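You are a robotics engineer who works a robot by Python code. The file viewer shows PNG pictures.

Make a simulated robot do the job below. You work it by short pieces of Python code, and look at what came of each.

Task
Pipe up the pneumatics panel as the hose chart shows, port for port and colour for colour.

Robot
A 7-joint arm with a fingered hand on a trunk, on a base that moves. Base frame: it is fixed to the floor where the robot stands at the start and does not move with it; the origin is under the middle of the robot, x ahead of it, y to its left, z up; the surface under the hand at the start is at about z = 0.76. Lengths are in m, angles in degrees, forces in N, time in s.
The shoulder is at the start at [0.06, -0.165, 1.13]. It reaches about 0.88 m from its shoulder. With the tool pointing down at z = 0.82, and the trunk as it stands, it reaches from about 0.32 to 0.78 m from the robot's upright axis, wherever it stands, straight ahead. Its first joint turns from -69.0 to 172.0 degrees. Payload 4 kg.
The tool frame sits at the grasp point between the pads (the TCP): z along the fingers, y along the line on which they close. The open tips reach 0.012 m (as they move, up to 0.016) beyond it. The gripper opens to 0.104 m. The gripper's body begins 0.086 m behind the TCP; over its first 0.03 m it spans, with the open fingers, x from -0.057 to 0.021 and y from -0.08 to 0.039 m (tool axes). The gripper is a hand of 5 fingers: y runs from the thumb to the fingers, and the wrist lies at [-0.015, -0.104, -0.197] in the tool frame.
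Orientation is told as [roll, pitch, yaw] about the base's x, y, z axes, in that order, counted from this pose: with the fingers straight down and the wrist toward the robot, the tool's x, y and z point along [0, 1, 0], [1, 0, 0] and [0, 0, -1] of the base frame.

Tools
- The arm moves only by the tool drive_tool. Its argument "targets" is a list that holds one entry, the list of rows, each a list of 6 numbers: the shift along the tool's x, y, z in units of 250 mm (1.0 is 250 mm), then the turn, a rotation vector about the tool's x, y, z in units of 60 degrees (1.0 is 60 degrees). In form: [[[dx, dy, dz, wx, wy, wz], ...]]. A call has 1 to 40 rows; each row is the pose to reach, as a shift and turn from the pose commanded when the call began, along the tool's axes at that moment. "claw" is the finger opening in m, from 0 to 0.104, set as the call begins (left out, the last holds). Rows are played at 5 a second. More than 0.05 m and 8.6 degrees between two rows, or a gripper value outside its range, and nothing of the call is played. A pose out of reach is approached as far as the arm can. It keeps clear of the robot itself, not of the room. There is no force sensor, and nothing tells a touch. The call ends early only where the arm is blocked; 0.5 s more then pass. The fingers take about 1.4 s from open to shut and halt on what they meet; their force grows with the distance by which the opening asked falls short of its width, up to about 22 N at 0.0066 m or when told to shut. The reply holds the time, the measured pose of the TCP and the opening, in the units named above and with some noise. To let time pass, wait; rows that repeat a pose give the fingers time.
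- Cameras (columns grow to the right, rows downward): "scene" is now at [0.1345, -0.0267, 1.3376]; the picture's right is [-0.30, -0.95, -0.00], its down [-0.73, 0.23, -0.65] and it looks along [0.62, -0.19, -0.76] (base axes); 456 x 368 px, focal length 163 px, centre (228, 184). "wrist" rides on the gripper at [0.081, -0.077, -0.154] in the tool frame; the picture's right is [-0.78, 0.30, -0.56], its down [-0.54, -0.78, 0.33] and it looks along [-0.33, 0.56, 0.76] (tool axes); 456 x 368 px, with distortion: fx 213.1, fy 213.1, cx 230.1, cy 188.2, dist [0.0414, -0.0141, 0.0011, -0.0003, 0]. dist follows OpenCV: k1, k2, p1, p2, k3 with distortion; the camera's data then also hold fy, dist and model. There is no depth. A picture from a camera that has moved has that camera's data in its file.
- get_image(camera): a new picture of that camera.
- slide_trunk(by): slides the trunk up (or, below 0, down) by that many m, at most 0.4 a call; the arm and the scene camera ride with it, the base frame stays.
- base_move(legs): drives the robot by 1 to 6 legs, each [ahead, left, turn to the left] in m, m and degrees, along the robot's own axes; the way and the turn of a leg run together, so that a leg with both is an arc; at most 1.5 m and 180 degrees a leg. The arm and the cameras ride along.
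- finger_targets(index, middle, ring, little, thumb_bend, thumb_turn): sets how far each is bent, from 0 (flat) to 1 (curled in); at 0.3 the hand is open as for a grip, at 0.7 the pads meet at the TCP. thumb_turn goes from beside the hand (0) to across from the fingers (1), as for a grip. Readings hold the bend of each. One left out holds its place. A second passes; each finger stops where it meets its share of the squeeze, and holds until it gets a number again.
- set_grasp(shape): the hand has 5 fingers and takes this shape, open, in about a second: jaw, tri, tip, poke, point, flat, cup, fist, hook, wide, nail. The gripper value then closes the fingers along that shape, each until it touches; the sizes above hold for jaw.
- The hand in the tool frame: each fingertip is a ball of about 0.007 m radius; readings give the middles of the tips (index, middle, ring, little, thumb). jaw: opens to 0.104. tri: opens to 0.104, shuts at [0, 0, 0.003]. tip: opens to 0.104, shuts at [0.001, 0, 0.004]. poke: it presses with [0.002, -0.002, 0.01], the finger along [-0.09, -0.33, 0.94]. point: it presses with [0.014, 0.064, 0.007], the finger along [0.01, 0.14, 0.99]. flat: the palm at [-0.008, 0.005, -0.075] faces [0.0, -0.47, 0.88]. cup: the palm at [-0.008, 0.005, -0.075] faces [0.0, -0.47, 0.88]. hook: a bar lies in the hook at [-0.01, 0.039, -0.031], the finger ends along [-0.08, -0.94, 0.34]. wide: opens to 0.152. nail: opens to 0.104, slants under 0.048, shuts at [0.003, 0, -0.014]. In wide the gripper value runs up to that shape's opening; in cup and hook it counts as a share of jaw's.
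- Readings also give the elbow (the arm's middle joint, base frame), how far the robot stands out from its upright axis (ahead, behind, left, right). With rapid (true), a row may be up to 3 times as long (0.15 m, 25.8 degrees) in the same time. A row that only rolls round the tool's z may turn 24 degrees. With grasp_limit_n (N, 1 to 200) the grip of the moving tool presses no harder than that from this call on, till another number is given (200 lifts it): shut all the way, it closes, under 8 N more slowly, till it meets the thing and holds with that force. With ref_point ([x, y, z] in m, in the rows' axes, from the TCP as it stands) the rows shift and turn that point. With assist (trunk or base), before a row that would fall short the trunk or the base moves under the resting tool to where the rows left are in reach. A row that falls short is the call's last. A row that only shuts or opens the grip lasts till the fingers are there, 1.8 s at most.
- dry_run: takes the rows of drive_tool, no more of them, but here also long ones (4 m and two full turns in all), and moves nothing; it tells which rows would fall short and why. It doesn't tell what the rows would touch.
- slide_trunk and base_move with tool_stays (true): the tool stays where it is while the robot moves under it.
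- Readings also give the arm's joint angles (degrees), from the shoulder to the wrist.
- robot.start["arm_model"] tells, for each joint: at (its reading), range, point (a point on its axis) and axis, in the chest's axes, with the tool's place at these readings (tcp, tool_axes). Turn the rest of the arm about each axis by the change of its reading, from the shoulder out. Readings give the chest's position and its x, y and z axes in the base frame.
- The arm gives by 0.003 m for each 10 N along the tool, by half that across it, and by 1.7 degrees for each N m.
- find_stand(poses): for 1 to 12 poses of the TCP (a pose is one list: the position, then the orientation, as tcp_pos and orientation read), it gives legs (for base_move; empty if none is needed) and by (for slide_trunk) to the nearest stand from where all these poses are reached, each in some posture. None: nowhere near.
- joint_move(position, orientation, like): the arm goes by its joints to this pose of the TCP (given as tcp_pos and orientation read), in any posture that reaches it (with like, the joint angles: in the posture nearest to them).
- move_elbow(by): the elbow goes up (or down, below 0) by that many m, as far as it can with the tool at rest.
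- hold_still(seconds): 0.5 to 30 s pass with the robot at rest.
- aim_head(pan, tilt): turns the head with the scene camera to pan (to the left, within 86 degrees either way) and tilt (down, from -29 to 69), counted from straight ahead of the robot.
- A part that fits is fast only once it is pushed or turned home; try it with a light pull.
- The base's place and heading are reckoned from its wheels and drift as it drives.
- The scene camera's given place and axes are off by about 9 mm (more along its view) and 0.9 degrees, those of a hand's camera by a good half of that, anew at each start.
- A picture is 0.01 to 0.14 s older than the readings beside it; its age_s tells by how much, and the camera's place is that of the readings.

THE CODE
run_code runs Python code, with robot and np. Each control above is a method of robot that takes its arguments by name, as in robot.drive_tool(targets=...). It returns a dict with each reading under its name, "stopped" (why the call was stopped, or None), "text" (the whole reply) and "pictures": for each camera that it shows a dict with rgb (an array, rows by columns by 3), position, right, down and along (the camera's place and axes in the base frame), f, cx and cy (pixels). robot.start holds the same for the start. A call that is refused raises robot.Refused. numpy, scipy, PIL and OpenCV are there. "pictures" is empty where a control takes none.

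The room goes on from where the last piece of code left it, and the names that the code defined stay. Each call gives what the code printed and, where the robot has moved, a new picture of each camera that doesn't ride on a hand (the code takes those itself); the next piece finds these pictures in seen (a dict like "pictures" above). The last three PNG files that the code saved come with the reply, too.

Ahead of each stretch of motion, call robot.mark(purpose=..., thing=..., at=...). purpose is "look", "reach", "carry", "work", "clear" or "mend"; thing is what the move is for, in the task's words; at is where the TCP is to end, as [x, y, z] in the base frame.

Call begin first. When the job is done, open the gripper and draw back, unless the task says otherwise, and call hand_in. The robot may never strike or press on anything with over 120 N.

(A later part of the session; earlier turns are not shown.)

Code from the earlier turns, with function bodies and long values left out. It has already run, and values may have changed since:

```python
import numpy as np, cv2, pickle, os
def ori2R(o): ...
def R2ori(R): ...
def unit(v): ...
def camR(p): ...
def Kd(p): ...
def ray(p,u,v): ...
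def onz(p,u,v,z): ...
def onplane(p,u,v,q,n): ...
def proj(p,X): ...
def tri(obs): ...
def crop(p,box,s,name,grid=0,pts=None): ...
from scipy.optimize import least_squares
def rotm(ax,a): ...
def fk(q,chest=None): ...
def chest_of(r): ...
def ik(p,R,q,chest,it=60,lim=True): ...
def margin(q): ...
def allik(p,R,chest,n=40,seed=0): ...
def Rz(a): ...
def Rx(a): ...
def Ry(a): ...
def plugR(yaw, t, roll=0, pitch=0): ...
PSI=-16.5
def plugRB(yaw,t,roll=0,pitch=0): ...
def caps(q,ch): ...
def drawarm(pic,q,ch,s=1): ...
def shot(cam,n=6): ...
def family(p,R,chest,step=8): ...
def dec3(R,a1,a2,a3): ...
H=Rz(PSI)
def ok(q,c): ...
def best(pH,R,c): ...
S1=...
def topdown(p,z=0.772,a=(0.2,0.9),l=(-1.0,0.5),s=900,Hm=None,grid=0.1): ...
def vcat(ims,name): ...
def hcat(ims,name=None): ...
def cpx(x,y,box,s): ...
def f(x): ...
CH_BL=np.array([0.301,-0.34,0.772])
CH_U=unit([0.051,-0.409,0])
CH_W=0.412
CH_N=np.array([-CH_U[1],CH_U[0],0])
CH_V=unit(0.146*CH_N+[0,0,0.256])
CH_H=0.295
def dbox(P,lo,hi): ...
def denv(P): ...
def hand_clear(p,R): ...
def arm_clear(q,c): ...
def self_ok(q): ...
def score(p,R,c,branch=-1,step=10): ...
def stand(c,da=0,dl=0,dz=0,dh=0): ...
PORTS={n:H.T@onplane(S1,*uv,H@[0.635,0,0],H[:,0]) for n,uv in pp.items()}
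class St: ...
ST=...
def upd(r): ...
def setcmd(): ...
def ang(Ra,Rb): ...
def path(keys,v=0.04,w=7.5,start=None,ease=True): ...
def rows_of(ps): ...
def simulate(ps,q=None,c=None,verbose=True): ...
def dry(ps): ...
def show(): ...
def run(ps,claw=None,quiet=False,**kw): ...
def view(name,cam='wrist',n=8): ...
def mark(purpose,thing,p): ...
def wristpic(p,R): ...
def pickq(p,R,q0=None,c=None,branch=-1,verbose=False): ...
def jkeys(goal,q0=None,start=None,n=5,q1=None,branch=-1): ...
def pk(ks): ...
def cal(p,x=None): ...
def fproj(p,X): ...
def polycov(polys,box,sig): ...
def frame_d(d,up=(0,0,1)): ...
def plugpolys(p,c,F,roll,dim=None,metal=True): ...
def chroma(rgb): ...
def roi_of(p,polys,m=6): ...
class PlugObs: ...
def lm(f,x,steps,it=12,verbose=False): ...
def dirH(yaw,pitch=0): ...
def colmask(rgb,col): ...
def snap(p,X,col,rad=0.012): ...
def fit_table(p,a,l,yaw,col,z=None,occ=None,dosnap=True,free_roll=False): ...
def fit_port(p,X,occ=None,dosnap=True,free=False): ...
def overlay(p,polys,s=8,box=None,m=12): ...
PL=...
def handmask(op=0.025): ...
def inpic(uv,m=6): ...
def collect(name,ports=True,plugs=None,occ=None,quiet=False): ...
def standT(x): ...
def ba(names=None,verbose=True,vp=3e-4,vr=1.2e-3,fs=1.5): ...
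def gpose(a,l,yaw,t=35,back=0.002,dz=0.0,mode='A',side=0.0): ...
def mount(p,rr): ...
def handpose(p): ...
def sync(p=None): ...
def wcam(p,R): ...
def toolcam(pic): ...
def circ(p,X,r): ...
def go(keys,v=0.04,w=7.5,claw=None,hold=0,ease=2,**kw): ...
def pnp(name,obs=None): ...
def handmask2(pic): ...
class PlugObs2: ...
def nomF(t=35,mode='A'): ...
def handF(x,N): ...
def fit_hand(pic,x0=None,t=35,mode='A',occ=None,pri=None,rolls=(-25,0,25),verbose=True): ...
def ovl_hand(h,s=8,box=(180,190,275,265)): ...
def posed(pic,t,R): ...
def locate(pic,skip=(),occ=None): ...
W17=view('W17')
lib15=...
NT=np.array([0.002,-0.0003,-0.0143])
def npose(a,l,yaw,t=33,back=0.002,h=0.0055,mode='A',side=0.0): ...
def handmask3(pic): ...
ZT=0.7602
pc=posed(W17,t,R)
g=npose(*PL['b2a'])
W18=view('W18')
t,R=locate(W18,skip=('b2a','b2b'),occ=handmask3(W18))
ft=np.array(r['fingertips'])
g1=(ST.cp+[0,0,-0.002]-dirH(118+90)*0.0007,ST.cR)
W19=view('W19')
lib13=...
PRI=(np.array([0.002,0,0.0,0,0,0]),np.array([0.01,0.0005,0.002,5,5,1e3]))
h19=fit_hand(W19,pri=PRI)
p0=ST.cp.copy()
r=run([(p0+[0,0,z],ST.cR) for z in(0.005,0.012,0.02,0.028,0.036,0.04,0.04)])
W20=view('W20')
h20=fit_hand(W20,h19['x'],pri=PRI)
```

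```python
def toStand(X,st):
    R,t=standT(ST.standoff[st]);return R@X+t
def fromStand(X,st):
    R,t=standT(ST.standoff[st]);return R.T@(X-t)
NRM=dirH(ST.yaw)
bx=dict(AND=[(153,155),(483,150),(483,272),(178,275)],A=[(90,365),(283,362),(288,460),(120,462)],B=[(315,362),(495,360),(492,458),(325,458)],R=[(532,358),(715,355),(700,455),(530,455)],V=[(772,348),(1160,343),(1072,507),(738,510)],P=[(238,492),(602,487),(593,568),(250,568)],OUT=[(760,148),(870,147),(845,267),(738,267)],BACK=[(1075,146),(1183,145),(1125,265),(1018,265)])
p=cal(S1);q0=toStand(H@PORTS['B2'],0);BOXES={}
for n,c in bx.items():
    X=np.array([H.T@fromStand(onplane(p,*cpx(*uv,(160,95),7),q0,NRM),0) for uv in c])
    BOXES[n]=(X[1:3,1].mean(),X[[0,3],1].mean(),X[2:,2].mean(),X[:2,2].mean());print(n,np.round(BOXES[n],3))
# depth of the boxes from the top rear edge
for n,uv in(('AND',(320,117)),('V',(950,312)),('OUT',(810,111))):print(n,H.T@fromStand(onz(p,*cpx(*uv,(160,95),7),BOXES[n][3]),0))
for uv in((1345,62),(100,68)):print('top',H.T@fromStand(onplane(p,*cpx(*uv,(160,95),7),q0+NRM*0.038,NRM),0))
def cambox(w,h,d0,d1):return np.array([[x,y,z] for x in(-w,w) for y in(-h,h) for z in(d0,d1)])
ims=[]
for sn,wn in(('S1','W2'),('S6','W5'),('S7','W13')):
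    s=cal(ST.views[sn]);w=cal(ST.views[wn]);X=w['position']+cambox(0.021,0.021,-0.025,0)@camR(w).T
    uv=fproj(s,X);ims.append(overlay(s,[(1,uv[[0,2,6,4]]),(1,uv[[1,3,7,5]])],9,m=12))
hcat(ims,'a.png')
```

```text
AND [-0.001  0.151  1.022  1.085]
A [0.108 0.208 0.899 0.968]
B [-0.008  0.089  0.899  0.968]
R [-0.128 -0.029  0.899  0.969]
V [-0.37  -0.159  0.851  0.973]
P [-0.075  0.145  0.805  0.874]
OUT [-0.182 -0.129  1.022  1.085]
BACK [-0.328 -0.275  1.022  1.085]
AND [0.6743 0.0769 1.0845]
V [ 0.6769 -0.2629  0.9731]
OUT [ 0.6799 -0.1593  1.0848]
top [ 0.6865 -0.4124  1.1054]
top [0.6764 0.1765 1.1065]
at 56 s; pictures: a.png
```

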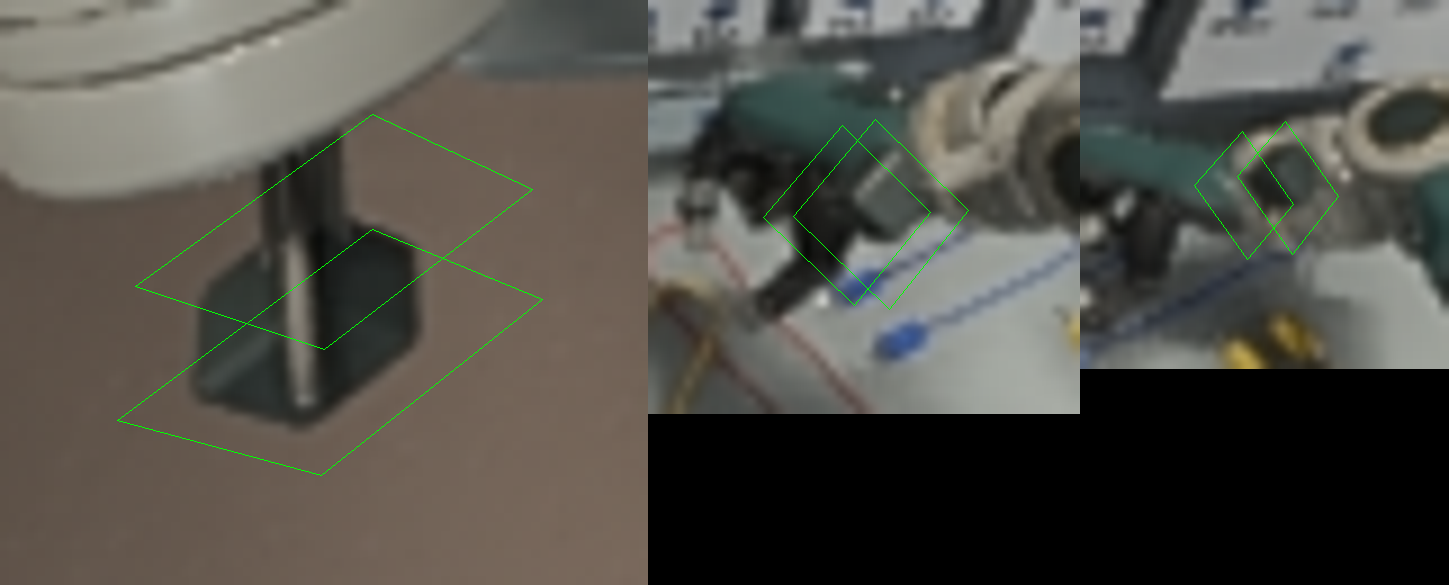

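```python
lib16=r'''
HANDS=np.array([[-0.008,0.0,-0.034,0.008],[-0.01,0.03,-0.032,0.009],[-0.026,0.0,-0.04,0.008],[-0.028,0.028,-0.037,0.009],[-0.038,-0.002,-0.05,0.007],[-0.043,0.022,-0.048,0.008],
 [0.002,0.030,-0.02,0.0075],[0.006,0.043,-0.042,0.009],[0.002,-0.038,-0.024,0.0095],[0.003,-0.045,-0.06,0.015],[0.008,0.03,-0.075,0.015],[-0.04,0.02,-0.075,0.018],[-0.035,-0.01,-0.10,0.023],[0,0.01,-0.09,0.024],[-0.005,-0.035,-0.10,0.025],
 [-0.015,-0.045,-0.125,0.036],[-0.015,-0.075,-0.16,0.042],[-0.015,-0.104,-0.197,0.058],[0.083,-0.081,-0.16,0.016],[0.05,-0.08,-0.16,0.008]])
if not hasattr(ST,'seated'):ST.seated={}
def facea(l):return PORTS['B2'][0]-np.radians(ST.yaw)*(l-PORTS['B2'][1])
def denv(P):
    t=dbox(P,[0.265,-0.83,0.73],[0.83,0.39,ZT])
    Q=P.copy();Q[:,0]-=facea(P[:,1])
    pn=np.minimum(dbox(Q,[0.035,-0.415,0.76],[0.07,0.24,1.108]),dbox(Q,[0.025,-0.415,0.76],[0.17,0.24,0.785]))
    for b in BOXES.values():pn=np.minimum(pn,dbox(Q,[0,b[0],b[2]],[0.04,b[1],b[3]]))
    pn=np.minimum(pn,dbox(Q,[0.005,-0.39,1.03],[0.04,-0.15,1.075]))
    for l in(0.158,0.04,-0.079):pn=np.minimum(pn,dbox(Q,[0.006,l-0.01,0.96],[0.03,l+0.01,0.988]))
    for n in ST.seated:
        X=PORTS[n];pn=np.minimum(pn,dbox(Q,[-0.033,X[1]-0.002,X[2]-0.002],[0,X[1]+0.002,X[2]+0.002])-0.0055)
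    Q=P-CH_BL;M=np.array([CH_U,CH_V,np.cross(CH_U,CH_V)])
    c=np.minimum(dbox(Q@M.T,[0,0,-0.005],[CH_W,CH_H,0.005]),dbox(Q@np.array([CH_U,CH_N,[0,0,1]]).T,[0.1,0.06,0],[CH_W-0.1,0.19,0.12]))
    return np.array([t,pn,c,0.83-P[:,0]])
def ipose(port,h,gap,roll,X=None):
    """hand pose that puts the held plug's tip 'gap' in front of the port, on its axis"""
    Fw=Rz(PSI+ST.yaw)@Rx(roll);R=Fw@h['F'].T
    X=H@PORTS[port] if X is None else X
    return X-Fw[:,0]*gap-R@h['tip'],R
'''
open('/workdir/lib16.py','w').write(lib16);exec(lib16)
CH_BL=np.array([0.306,-0.347,0.762]);CH_H=0.30
sync(W20)
hn=dict(h20)
g=ipose('V1',hn,0.02,12)
mid=(H@[0.565,-0.17,0.85],plugR(PSI+60,33,5))
ps=path([mid,g],v=0.03,w=7,ease=2);simulate(ps);dry(ps);print(hand_clear(*ipose('V1',hn,-0.015,12)))
```

```text
rows 21 hand clr(table,panel,chart,wall) [0.042 0.03  0.038 0.208] arm [0.134 0.076 0.036 0.26 ] margin 36.0 q [ -7.  44.  19.  84.  15. -67. 108.] elbow [ 0.17 -0.17  1.06]
dry: every row is in reach
fingertips at the last pose, as now bent (base frame): [[0.493, -0.438, 0.882], [0.465, -0.419, 0.915], [0.45, -0.412, 0.912], [0.437, -0.407, 0.912], [0.499, -0.413, 0.889]]
[0.112  0.0079 0.093  0.1876]
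at 56 s; pictures: scene
```

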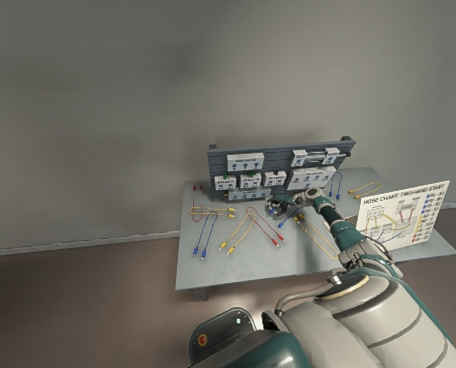

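```python
r=run(ps)
W21=view('W21');h21=fit_hand(W21,h20['x'],pri=PRI)
S8=view('S8','scene')
crop(W21,(0,0,456,368),3,'a.png',20);ovl_hand(h21,8,(150,170,290,270)).save('b.png');crop(S8,(200,130,400,290),5,'c.png')
```

```text
t 60.5 tcpH [ 0.6016 -0.2649  0.8728] err mm [1.4 0.3 3.2] deg [-0.13 -0.26  0.4 ] open 0.0102 q [ -7.  44.  19.  84.  15. -67. 107.] elbowH [ 0.165 -0.171  1.057] chest [0.0626, 0.1872, 1.2994] stopped None
   tips [0.0035, 0.012, -0.0135] [0.0033, -0.0134, -0.0151] arm clr [0.233 0.099 0.08  0.284]
in hand: c mm [ 1.8  0.2 -2.6] yaw,pitch,roll [ 1.4  2.9 49.2] sd [0.12 0.25 0.5 ] [0.5 1.  0.5] rms 3.1 tip px [206.3 212.4]
at 61 s; pictures: scene, a.png, b.png, c.png
```

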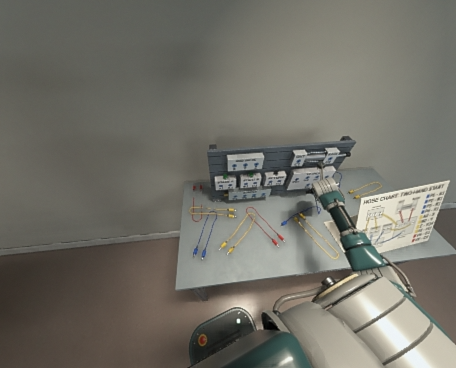

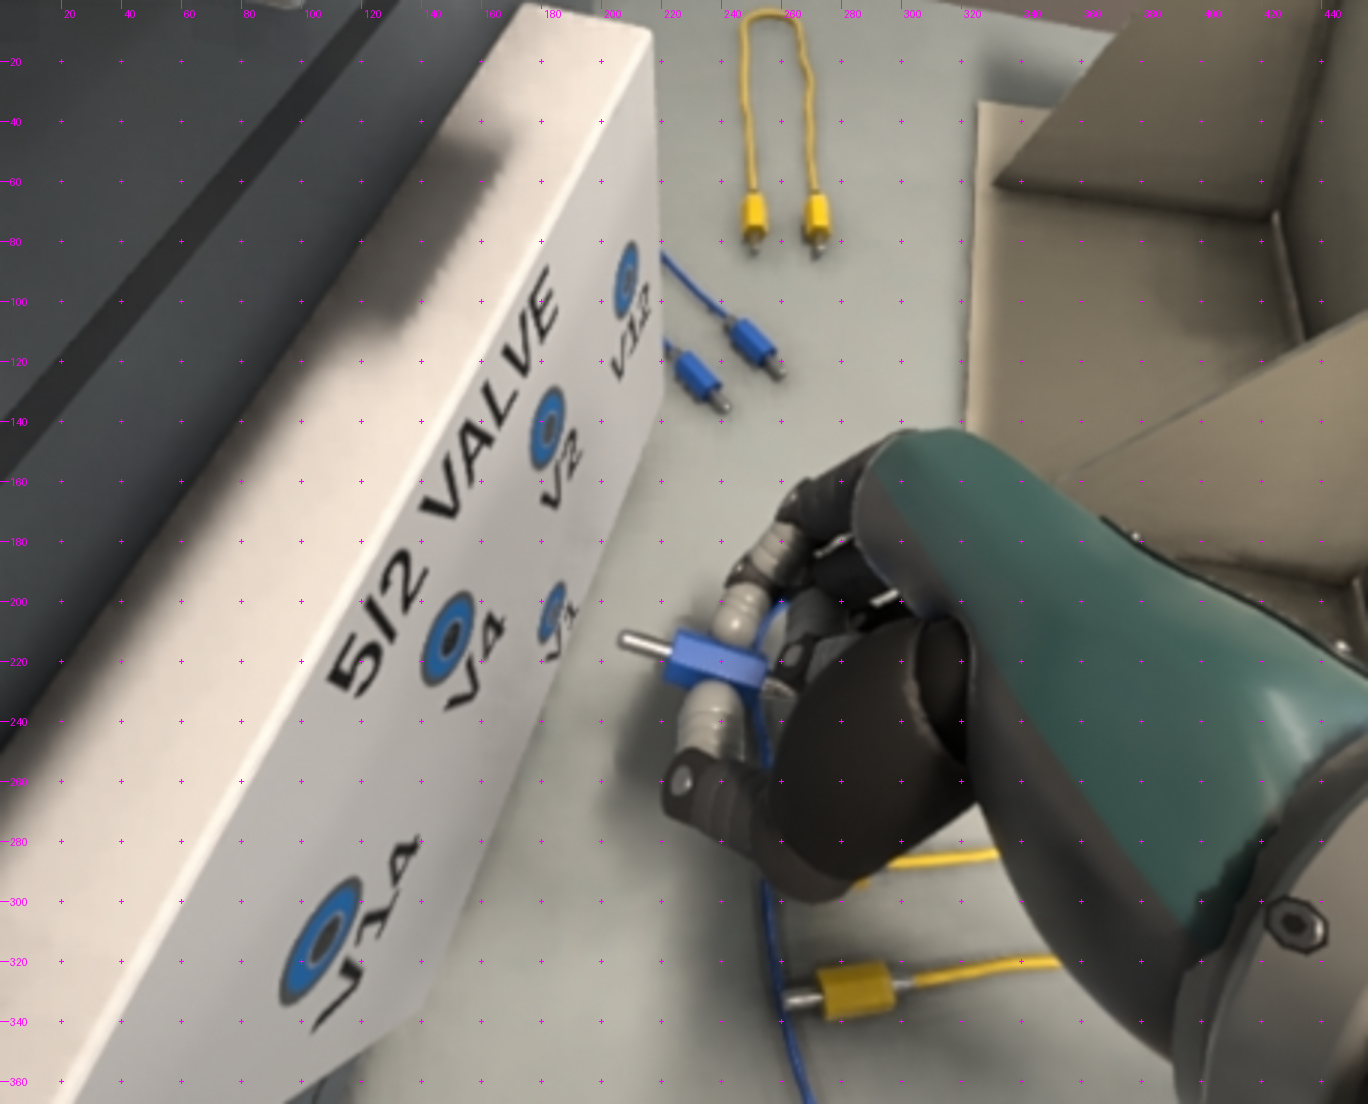

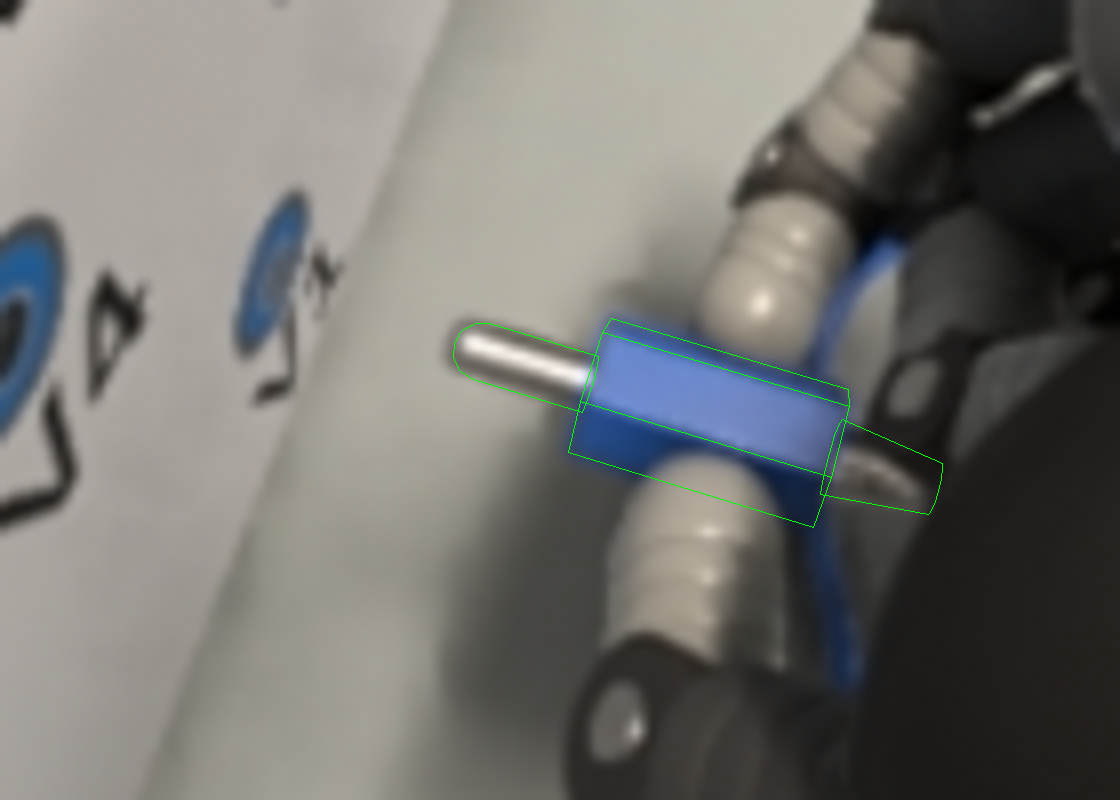

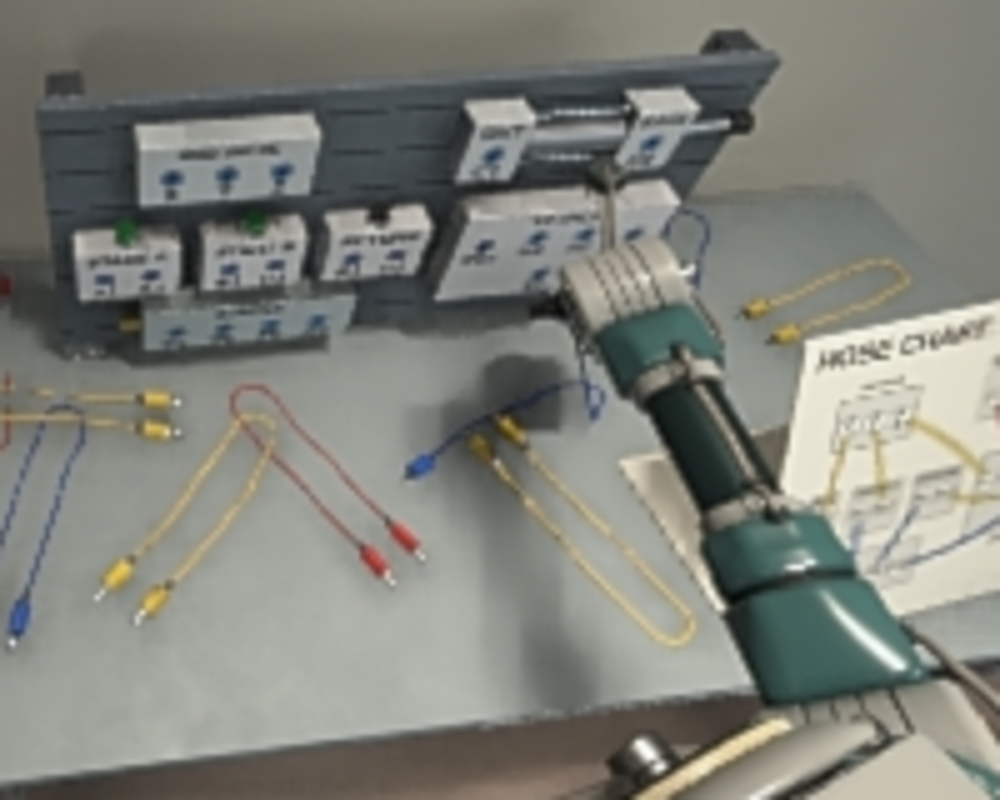

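```python
ST.moved={'b2a','b2b'}
def plugmask(h):
    m=np.zeros((368,456),np.uint8)
    for _,P in plugpolys(h['tc'],h['c'],h['F'],h['x'][5]):cv2.fillConvexPoly(m,np.round(P).astype(np.int32),1)
    return cv2.dilate(m,np.ones((5,5),np.uint8))>0
def addview(pic,h=None,occ=None):
    oc=handmask3(pic)
    if h is not None:oc|=plugmask(h)
    if occ is not None:oc|=occ
    ob=collect(pic['name'],quiet=True,occ=oc,plugs=[k for k in PL if k not in ST.moved])
    ST.obs[pic['name']]={k:v for k,v in ob.items() if k not in ST.seated};return list(ST.obs[pic['name']])
for n in('W9',):ST.obs.pop(n,None)
for n in('W13','W20'):print(addview(ST.views[n],h20 if n=='W20' else None))
print(addview(W21,h21));ST.obs['W21'].pop('y3b',None)
for n in('S1','S3'):
    for k in('y1b','y4a','y2a','r2a'):ST.obs[n].pop(k,None)
ba(vp=8e-4,vr=2e-3)
for k in('V14','V4','V2','V12','V1','P4'):print(k,PORTS[k],(ST.sd[k]*1000).round(1))
def bapose(name):
    p=cal(ST.views[name],ST.cal['wrist']+ST.vn[name]);tc=wcam(np.zeros(3),np.eye(3))
    R=camR(p)@camR(tc).T;return p['position']-R@tc['position'],R
def report(t,R,h,port):
    Fp=Rz(PSI+ST.yaw);e=Fp.T@(t+R@h['tip']-H@PORTS[port]);d=Fp.T@R@h['F'][:,0]
    print('tip-port (in,left,up) mm',(e*1000).round(1),'yaw,pitch',np.degrees(d[1:]).round(1));return e
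t,R=bapose('W21');h21=fit_hand(W21,h20['x'],pri=PRI,rolls=(0,));report(t,R,h21,'V1');report(*handpose(W21),h21,'V1')
```

```text
['R1', 'R2', 'P1', 'P2', 'P3', 'P4', 'y1a', 'y1b']
['R2', 'P1', 'P2', 'P3', 'P4', 'y1a', 'y1b']
['V14', 'V4', 'V2', 'y3a', 'b3a', 'b3b', 'y4a', 'y4b']
cost 51.2 n 716
wrist [-2.45  1.97  0.1  -2.   -1.64  2.1 ] sd [0.79 0.6  1.04 1.38 1.51 1.85]
scene [ 6.76 -3.59 -6.56 -1.26  3.31 -5.25] sd [1.07 1.53 1.35 1.98 1.5  1.85]
g [766.15 641.29  16.5 ] sd [1.11 1.06 2.77]
box [-0.58  0.15  0.05  0.01 -0.18  0.65 -0.11] sd [1.09 1.49 0.95 0.93 0.92 1.1  0.92]
('s', 0) [-2.27 -2.52  2.42] sd [0.84 0.8  1.47]
W7 med 0.05 vn [-0.2  0.1  0.1 -0.3  0.6 -0.4] bad {}
W2 med 0.11 vn [-0.1 -0.1 -0.4 -1.  -0.2  0.8] bad {}
W13 med 0.04 vn [-0.  -0.1 -0.1 -0.1 -0.3 -0.1] bad {}
W20 med 0.07 vn [-0.1 -0.1 -0.1  0.3 -0.   0.4] bad {}
W21 med 0.13 vn [-0.2  0.3  0.2  2.8 -0.9 -1.9] bad {}
V14 [ 0.6451 -0.1896  0.93  ] [0.9 0.7 1.3]
V4 [ 0.6459 -0.2418  0.9361] [0.9 0.7 1.3]
V2 [ 0.6468 -0.292   0.9361] [1.  0.8 1.4]
V12 [ 0.6476 -0.3442  0.93  ] [1.  1.  1.3]
V1 [ 0.6463 -0.2669  0.8797] [0.9 0.8 1.6]
P4 [ 0.6418 -0.0395  0.8346] [0.8 0.7 1.1]
in hand: c mm [ 1.7  0.2 -3.5] yaw,pitch,roll [  1.6   3.1 -10.4] sd [0.12 0.28 0.54] [0.5 1.  0.5] rms 3.1 tip px [206.3 212.5]
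tip-port (in,left,up) mm [-21.7   2.    2.6] yaw,pitch [0.3 1.1]
tip-port (in,left,up) mm [-22.    2.2   2.8] yaw,pitch [0.2 1. ]
at 61 s; pictures: none, as the robot has not moved
```

```python
lib17=r'''
def fit_port2(p,X,occ=None,search=0.008):
    n=H[:,0];e1=dirH(90+ST.yaw);e2=H[:,2]
    b=np.radians(np.arange(40)*9);u=np.outer(np.cos(b),e1)+np.outer(np.sin(b),e2)
    rgb=p['rgb'].astype(float);C=rgb[...,2]-rgb[...,0]*0.97
    def model(X,box):
        cov=polycov([(1,fproj(p,X+u*ST.ring[2])),(2,fproj(p,X+u*ST.ring[1]))],box,ST.sigc[p['cam']]);return cov[1]
    uv0=fproj(p,X)[0];k=p['f']/((X-p['position'])@p['along']);m=int(np.ceil(search*k))
    big=[(1,fproj(p,X+u*ST.ring[3]))];box=roi_of(p,big,4);x0,y0,x1,y1=box
    T=model(X,box);T0=T-T.mean()
    Cp=np.pad(C if occ is None else np.where(occ,0,C),m,mode='edge')[y0:y1+2*m,x0:x1+2*m]
    sc=cv2.matchTemplate(Cp.astype(np.float32),T0.astype(np.float32),cv2.TM_CCORR)
    j,i=np.unravel_index(np.argmax(sc),sc.shape);sh=np.array([i-m,j-m],float)
    # shift the ring across the line of sight (keeps its distance), then refine
    Rc=camR(p);dep=(X-p['position'])@p['along']
    mv=lambda s:p['position']+ray(p,*(uv0+s))*np.linalg.norm(X-p['position'])
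    for rep in range(2):
        X1=mv(sh);big=[(1,fproj(p,X1+u*ST.ring[3]))];box=roi_of(p,big,6);x0,y0,x1,y1=box
        mask=cv2.dilate((polycov(big,box,0)[1]>0.3).astype(np.uint8),cv2.getStructuringElement(cv2.MORPH_ELLIPSE,(5,5)))>0
        full=mask.sum()
        if occ is not None:mask&=~occ[y0:y1,x0:x1]
        if mask.sum()<0.6*full:return None
        Y=C[y0:y1,x0:x1][mask];W=[0]
        def f(s):
            A=np.stack([np.ones(mask.sum()),model(mv(s),box)[mask]],1);w=np.linalg.lstsq(A,Y,rcond=None)[0];W[0]=w;return Y-A@w
        sh,r,sd=lm(f,sh,[0.4,0.4]);f(sh)
    return uv0+sh,W[0][1],np.sqrt(np.mean(r**2))
def ports_in(p,occ=None,quiet=True,skip=()):
    out={}
    for n,X in PORTS.items():
        if n in ST.seated or n in skip:continue
        X=H@X;c=(X-p['position'])@camR(p)
        if c[2]<0.03 or np.hypot(c[0],c[1])/c[2]>1.5:continue
        uv=fproj(p,X)[0]
        if not inpic(uv,10) or (occ is not None and occ[int(uv[1]),int(uv[0])]):continue
        try:res=fit_port2(p,X,occ)
        except Exception as e:res=None
        if res is None:continue
        good=res[1]>45 and res[2]<0.075*res[1] and inpic(res[0],8)
        if not quiet:print('   ',n,res[0].round(1),'shift',(res[0]-uv).round(1),'amp',round(res[1]),'rms',round(res[2],1),'' if good else 'REJ')
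        if good:out[n]=res[0]
    return out
'''
open('/workdir/lib17.py','w').write(lib17);exec(lib17)
for vn in('W21','W7','W5'):
    p=cal(ST.views[vn]);oc=handmask3(ST.views[vn])|(plugmask(h21) if vn=='W21' else handmask())
    o=ports_in(p,oc,quiet=False);print(vn,{k:(o[k]-ST.obs[vn][k]).round(2) for k in o if k in ST.obs[vn]})
    if vn=='W21':o21=o
```

```text
V14 [107.5 312.4] shift [-0.1  0.3] amp 112 rms 10.2 REJ
    V4 [149.6 212.4] shift [ 0.3 -0.1] amp 116 rms 6.2 
    V2 [182.2 142.5] shift [ 0.5 -0.3] amp 121 rms 7.2 
    V12 [208.3  93.2] shift [ 0.5 -0.5] amp 117 rms 5.8 
    V1 [183.5 203.7] shift [ 0.2 -0.2] amp 101 rms 4.5 
W21 {'V4': array([ 0.03, -0.05]), 'V2': array([-0.07, -0.2 ])}
    R1 [300.3  25.9] shift [ 0.1 -0.3] amp 124 rms 6.2 
    R2 [375.4  45.9] shift [ 0.2 -0.3] amp 119 rms 8.2 
    P1 [156.2  83.6] shift [ 0.1 -0.2] amp 107 rms 3.4 
    P2 [185.3  98.7] shift [ 0.1 -0.2] amp 107 rms 5.3 
    P3 [218.5 115.9] shift [ 0.1 -0.2] amp 116 rms 3.7 
    P4 [257.  135.4] shift [-0.  -0.3] amp 111 rms 4.3 
W7 {'R1': array([-0.1 ,  0.03]), 'R2': array([-0.13,  0.1 ]), 'P1': array([0.1 , 0.02]), 'P2': array([ 0.01, -0.02]), 'P3': array([ 0.  , -0.01]), 'P4': array([-0.07, -0.09])}
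    Y [368.3  33.8] shift [-0.3 -0.1] amp 115 rms 2.8 
    Z [416.4  66.6] shift [-0.3 -0.1] amp 118 rms 3.9 
    A1 [231.3  86.1] shift [-0.3 -0.1] amp 115 rms 2.9 
    A2 [255.2 105.6] shift [-0.2 -0.1] amp 120 rms 2.6 
    P1 [246.5 159.6] shift [-0. -0.] amp 110 rms 2.4 
W5 {'Y': array([-0.03,  0.02]), 'Z': array([ 0.04, -0.  ]), 'A1': array([0.04, 0.03]), 'A2': array([0.05, 0.03]), 'P1': array([ 0.06, -0.03])}
at 61 s; pictures: none, as the robot has not moved
```

```python
lib17=lib17.replace("0.075*res[1]","0.1*res[1]");open('/workdir/lib17.py','w').write(lib17);exec(lib17)
ST.obs['W21'].update(o21);ba(vp=8e-4,vr=2e-3,verbose=False)
print({k:PORTS[k] for k in('V1','V4')},ST.yaw,ST.cal['wrist'])
PR2=(np.array([0.002,0.001,-0.0007,1,0.7,0]),np.array([0.01,0.002,0.0002,5,0.4,1e3]))
h=fit_hand(W21,h20['x'],pri=PR2,rolls=(0,))
t,R=bapose('W21');report(t,R,h,'V1')
ST.cp,ST.cR=t,R
g=ipose('V1',h,0.002,12)
r=go([g],v=0.007)
W22=view('W22');h22=fit_hand(W22,h['x'],pri=PR2,rolls=(0,))
oc=handmask3(W22)|plugmask(h22)
o=ports_in(cal(W22),oc,quiet=False);ST.obs['W22']=dict(collect('W22',ports=False,occ=oc,plugs=['b3a','b3b','y4a','y4b'],quiet=True),**o)
ba(vp=8e-4,vr=2e-3,verbose=False);t,R=bapose('W22');report(t,R,h22,'V1');report(*handpose(W22),h22,'V1')
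ovl_hand(h22,10,(170,170,280,260)).save('a.png')
```

```text
{'V1': array([ 0.6464, -0.2671,  0.8798]), 'V4': array([ 0.646 , -0.2419,  0.9358])} 0.9862874881839763 [-0.0025  0.002   0.0001 -0.0022 -0.0015  0.0023]
in hand: c mm [ 1.2  1.5 -0.8] yaw,pitch,roll [ 0.3  0.9 -9.9] sd [0.05 0.11 0.19] [0.3 0.4 0.5] rms 3.3 tip px [206.4 212.4]
tip-port (in,left,up) mm [-22.2   2.7   4.2] yaw,pitch [-0.5 -1.3]
t 62.0 tcpH [ 0.6211 -0.2676  0.8671] err mm [ 1.2 -0.6  0.5] deg [ 0.21  0.01 -0.43] open 0.0103 q [ -3.  43.  17.  80.  14. -64. 107.] elbowH [ 0.183 -0.168  1.055] chest [0.0628, 0.1872, 1.2993] stopped None
   tips [0.0038, 0.0106, -0.0149] [0.0033, -0.0134, -0.0151] arm clr [0.226 0.084 0.079 0.268]
in hand: c mm [ 1.5  1.2 -0.9] yaw,pitch,roll [  0.5   1.  -12.3] sd [0.06 0.11 0.18] [0.3 0.4 0.5] rms 2.3 tip px [206.1 212.6]
    V14 [136.5 335.8] shift [1.7 1.2] amp 103 rms 9.8 
    V4 [176.3 226.9] shift [0.9 1.2] amp 93 rms 7.2 
    V2 [206.4 151.3] shift [0.4 1.1] amp 112 rms 7.2 
    V12 [230.   98.1] shift [0.  0.9] amp 106 rms 4.2 
    V1 [203.6 212.9] shift [0.4 0.8] amp 70 rms 2.2 
tip-port (in,left,up) mm [-2.3 -0.7  0.6] yaw,pitch [-0.4  0. ]
tip-port (in,left,up) mm [-2.4 -0.6  0.3] yaw,pitch [-0.3  0. ]
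at 62 s; pictures: scene, a.png
```

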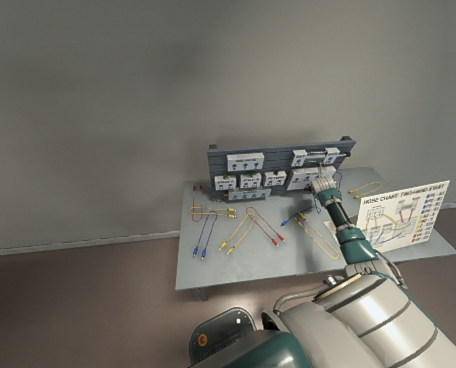

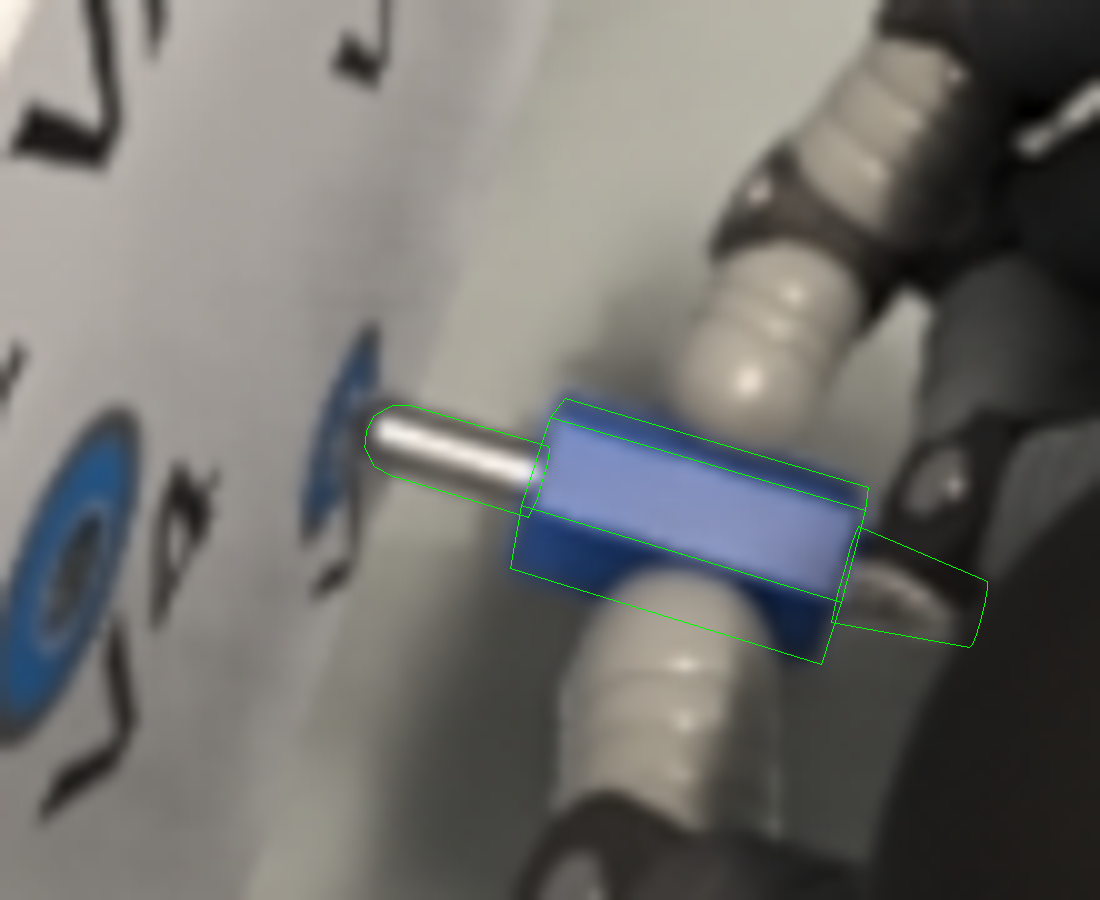

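```python
mark('work','push the blue plug into V1',H@(PORTS['V1']-[0.01,0,0]))
ST.cp,ST.cR=t,R
g=ipose('V1',h22,-0.007,12)
r=go([ipose('V1',h22,0.0,12),g],v=0.0025)
W23=view('W23');h23=fit_hand(W23,h22['x'],pri=PR2,rolls=(0,))
def locate2(pic,h=None,skip=(),extra=None,quiet=True,occ=None):
    oc=handmask3(pic)
    if h is not None:oc=oc|plugmask(h)
    if occ is not None:oc=oc|occ
    ob=ports_in(cal(pic),oc,quiet,skip)
    ob.update(collect(pic['name'],ports=False,occ=oc,plugs=[k for k in PL if k not in ST.moved],quiet=True))
    ks=list(ob);X=np.array([H@(PORTS[k] if k in PORTS else ST.p3[k]) for k in ks]).reshape(-1,3);U=np.array([ob[k] for k in ks]).reshape(-1,2)
    sg=np.array([0.2 if k in PORTS else 0.4 for k in ks])[:,None]
    def f(x):
        e=(fproj(cal(pic,ST.cal['wrist']+x),X)-U)/sg if ks else np.zeros((0,2));m=np.linalg.norm(e,axis=1)[:,None]+1e-9
        return np.r_[(e/m*2*np.sqrt(np.log1p((m/2)**2))).ravel(),x/([8e-4]*3+[2e-3]*3)]
    s=least_squares(lambda x:np.r_[((fproj(cal(pic,ST.cal['wrist']+x),X)-U)/sg).ravel() if ks else [],x/([8e-4]*3+[2e-3]*3)],np.zeros(6),x_scale=1e-3,loss='soft_l1')
    s=least_squares(f,s.x,x_scale=1e-3)
    p=cal(pic,ST.cal['wrist']+s.x);tc=wcam(np.zeros(3),np.eye(3));R=camR(p)@camR(tc).T;t=p['position']-R@tc['position']
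    e=np.linalg.norm(fproj(p,X)-U,axis=1) if ks else [];hp=handpose(pic)
    print('loc',{k:round(float(v),1) for k,v in zip(ks,e)},'camdata-loc',(H.T@(hp[0]-t)*1000).round(1));pic['ob']=ob;pic['pose']=(t,R)
    return t,R
t,R=locate2(W23,h23,skip=('V1',));report(t,R,h23,'V1')
ovl_hand(h23,10,(170,170,280,260)).save('a.png')
```

```text
t 63.7 tcpH [ 0.6293 -0.267   0.8669] err mm [ 0.6 -0.1  1.1] deg [0.31 0.06 0.22] open 0.0107 q [ -1.  44.  16.  78.  15. -64. 107.] elbowH [ 0.193 -0.166  1.059] chest [0.0618, 0.1876, 1.3003] stopped None
   tips [0.0038, 0.0106, -0.0149] [0.0022, -0.0143, -0.0145] arm clr [0.227 0.077 0.081 0.261]
in hand: c mm [-0.1 -0.3 -1. ] yaw,pitch,roll [  2.8   0.7 -19.5] sd [0.07 0.11 0.18] [0.2 0.4 0.5] rms 2.4 tip px [208.6 213.7]
loc {'V4': 0.0, 'V2': 0.1, 'V12': 0.1, 'y3a': 0.1, 'y3b': 1.6, 'b3a': 1.5, 'b3b': 0.1, 'y4a': 0.2, 'y4b': 0.2} camdata-loc [ 0.7 -0.8 -0.2]
tip-port (in,left,up) mm [ 3.7  0.  -0.3] yaw,pitch [2.3 0.1]
at 64 s; pictures: scene, a.png
```

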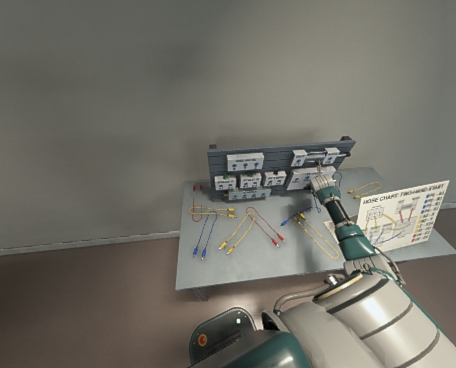

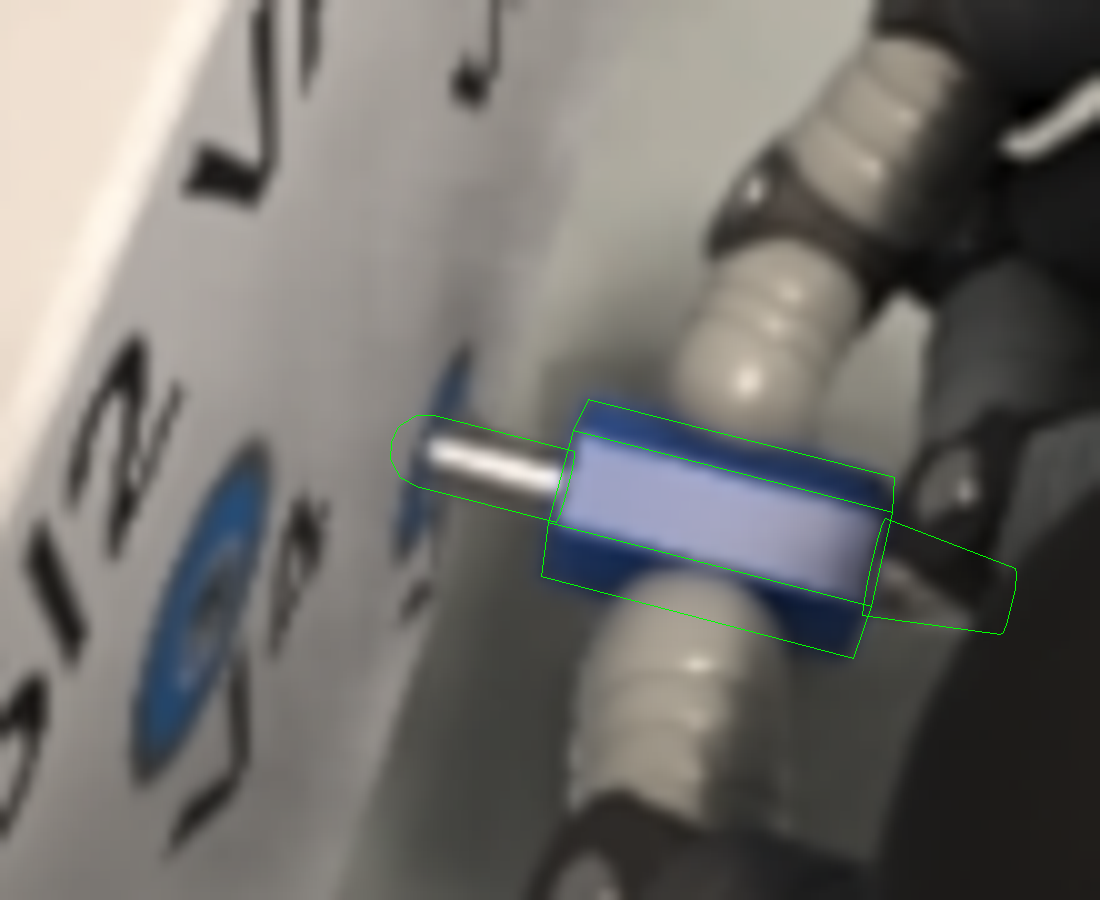

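```python
NRM=dirH(ST.yaw)
p0=ST.cp.copy()
r=run([(p0,ST.cR)]+[(p0+NRM*s,ST.cR) for s in(0.0,0.001,0.0025,0.004,0.005,0.005)],claw=0.0,grasp_limit_n=14)
PR3=(np.array([0.000,0.0,-0.0007,1,0.7,0]),np.array([0.01,0.002,0.0005,5,1,1e3]))
W24=view('W24');h24=fit_hand(W24,h23['x'],pri=PR3,rolls=(0,))
t,R=locate2(W24,h24,skip=('V1',));report(t,R,h24,'V1')
ovl_hand(h24,10,(170,170,280,260)).save('a.png')
```

```text
t 65.3 tcpH [ 0.6324 -0.267   0.8662] err mm [-1.4 -0.2  0.4] deg [0.21 0.06 0.12] open 0.0092 q [  0.  44.  15.  77.  14. -64. 106.] elbowH [ 0.193 -0.163  1.058] chest [0.0606, 0.1879, 1.3005] stopped None
   tips [0.0059, 0.0098, -0.0145] [0.0022, -0.0143, -0.0145] arm clr [0.226 0.073 0.082 0.258]
in hand: c mm [-1.3 -1.  -1.6] yaw,pitch,roll [  3.7   0.7 -26.1] sd [0.09 0.22 0.41] [0.4 0.8 0.6] rms 2.5 tip px [208.8 214. ]
loc {'V4': 0.2, 'V2': 0.1, 'V12': 0.1, 'y3a': 0.3, 'y3b': 1.9, 'b3a': 2.2, 'b3b': 0.1, 'y4a': 0.2, 'y4b': 0.2} camdata-loc [-0.8  0.4 -0.6]
tip-port (in,left,up) mm [ 6.9 -0.2 -0.5] yaw,pitch [3.2 0.2]
at 65 s; pictures: scene, a.png
```

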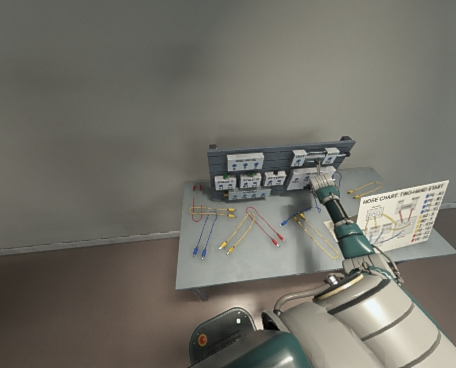

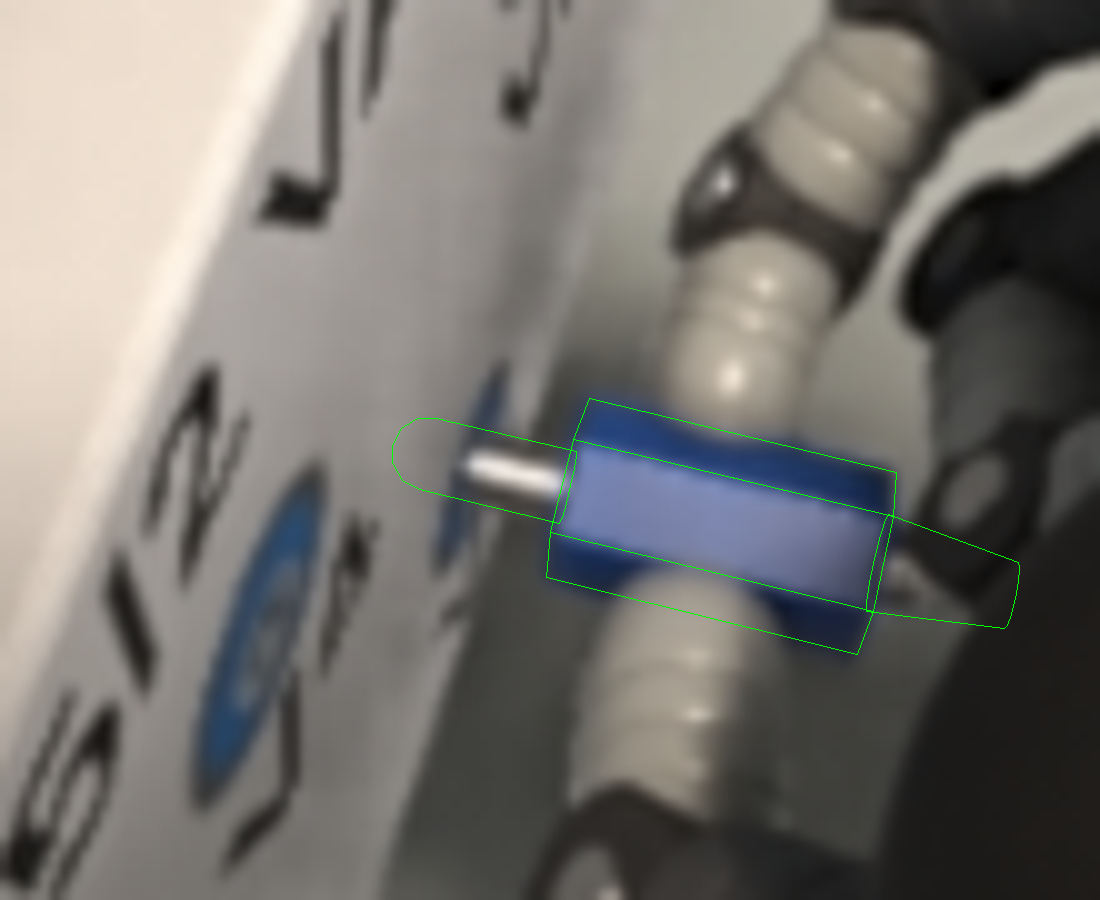

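```python
p0=ST.cp+dirH(90)*0.001
r=run([(p0+NRM*s,ST.cR) for s in(0.002,0.004,0.006,0.008,0.0095,0.0095)],claw=0.0,grasp_limit_n=18)
W25=view('W25');h25=fit_hand(W25,h24['x'],pri=PR3,rolls=(0,))
t,R=locate2(W25,h25,skip=('V1',));report(t,R,h25,'V1')
ovl_hand(h25,10,(170,170,280,260)).save('a.png')
```

```text
t 66.6 tcpH [ 0.6363 -0.2663  0.8665] err mm [-6.9 -0.8  0.7] deg [0.21 0.06 0.02] open 0.0088 q [  2.  44.  14.  75.  14. -64. 106.] elbowH [ 0.203 -0.162  1.059] chest [0.0595, 0.1887, 1.2998] stopped None
   tips [0.003, 0.0109, -0.0134] [0.0007, -0.0129, -0.0163] arm clr [0.226 0.068 0.085 0.252]
in hand: c mm [-1.1 -0.2 -1.4] yaw,pitch,roll [  0.3   0.3 -23.9] sd [0.1  0.22 0.41] [0.5 0.8 0.6] rms 2.2 tip px [211.7 213. ]
loc {'V14': 0.0, 'V4': 0.1, 'V2': 0.1, 'V12': 0.2, 'y3a': 0.1, 'y3b': 1.7, 'b3a': 3.7, 'b3b': 0.2, 'y4a': 0.1, 'y4b': 0.3} camdata-loc [ 0.2  0.8 -0.5]
tip-port (in,left,up) mm [ 9.8 -0.6 -1.8] yaw,pitch [-0.1 -1. ]
at 67 s; pictures: scene, a.png
```

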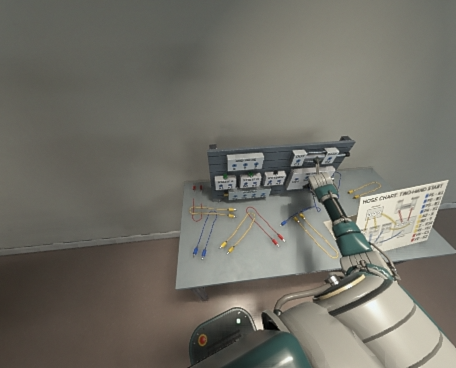

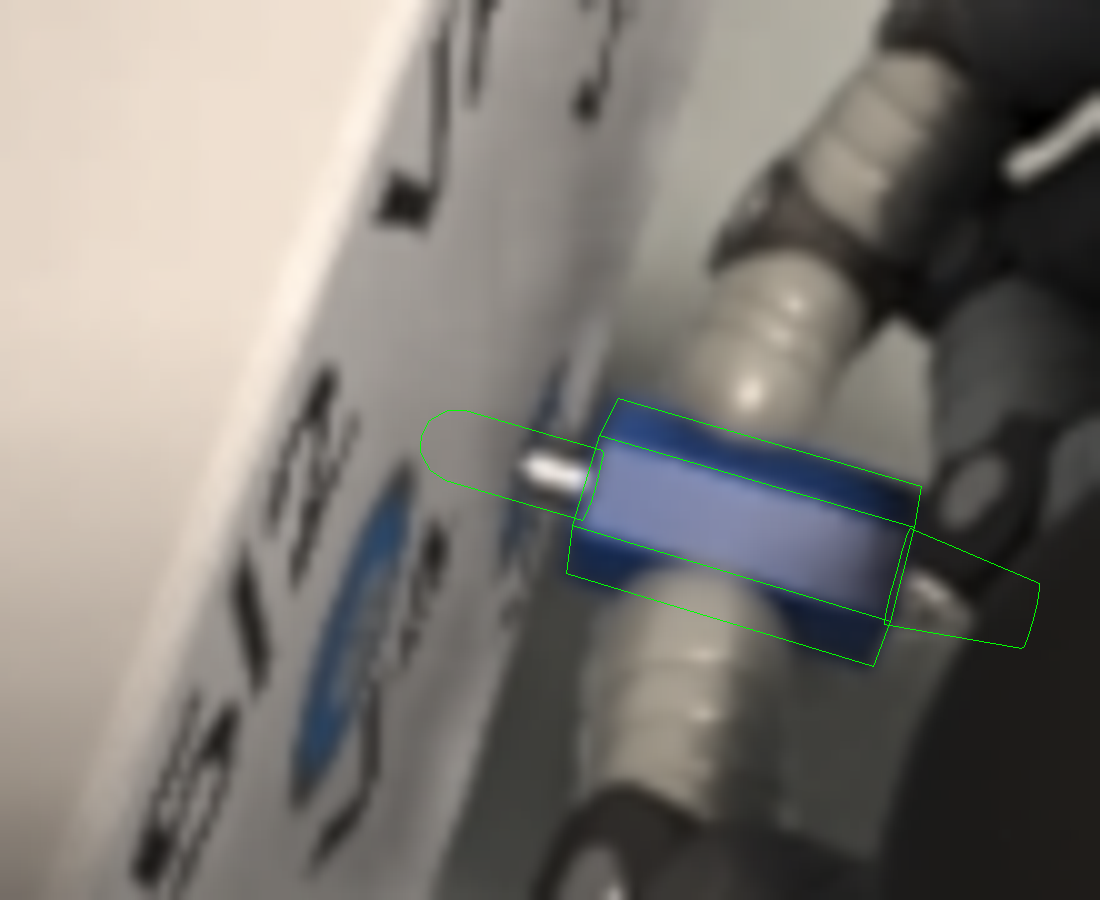

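```python
p0=ST.cp+[0,0,0.0005]
r=run([(p0+NRM*s,ST.cR) for s in(0.001,0.0025,0.004,0.004,0.004)],claw=0.0,grasp_limit_n=22)
W26=view('W26');h26=fit_hand(W26,h25['x'],pri=PR3,rolls=(0,))
t,R=locate2(W26,h26,skip=('V1',));report(t,R,h26,'V1')
ovl_hand(h26,10,(170,170,280,260)).save('a.png')
```

```text
t 67.7 tcpH [ 0.6395 -0.2663  0.8662] err mm [-7.8 -0.8 -0.1] deg [ 0.21  0.16 -0.16] open 0.0092 q [  3.  44.  14.  74.  14. -64. 106.] elbowH [ 0.205 -0.161  1.057] chest [0.0593, 0.1886, 1.2998] stopped None
   tips [0.004, 0.0097, -0.0136] [0.0001, -0.0117, -0.0173] arm clr [0.226 0.064 0.087 0.248]
in hand: c mm [-3.7 -0.7 -1.1] yaw,pitch,roll [  1.6   0.5 -24.3] sd [0.13 0.25 0.46] [0.6 0.9 1. ] rms 2.2 tip px [214.7 213.6]
loc {'V14': 0.1, 'V4': 0.1, 'V2': 0.1, 'V12': 0.2, 'y3a': 0.3, 'y3b': 1.8, 'b3a': 4.1, 'b3b': 0.1, 'y4a': 0.4, 'y4b': 0.3} camdata-loc [-0.3  0.5 -0.3]
tip-port (in,left,up) mm [10.5 -0.4 -1.4] yaw,pitch [ 1.  -0.6]
at 68 s; pictures: scene, a.png
```

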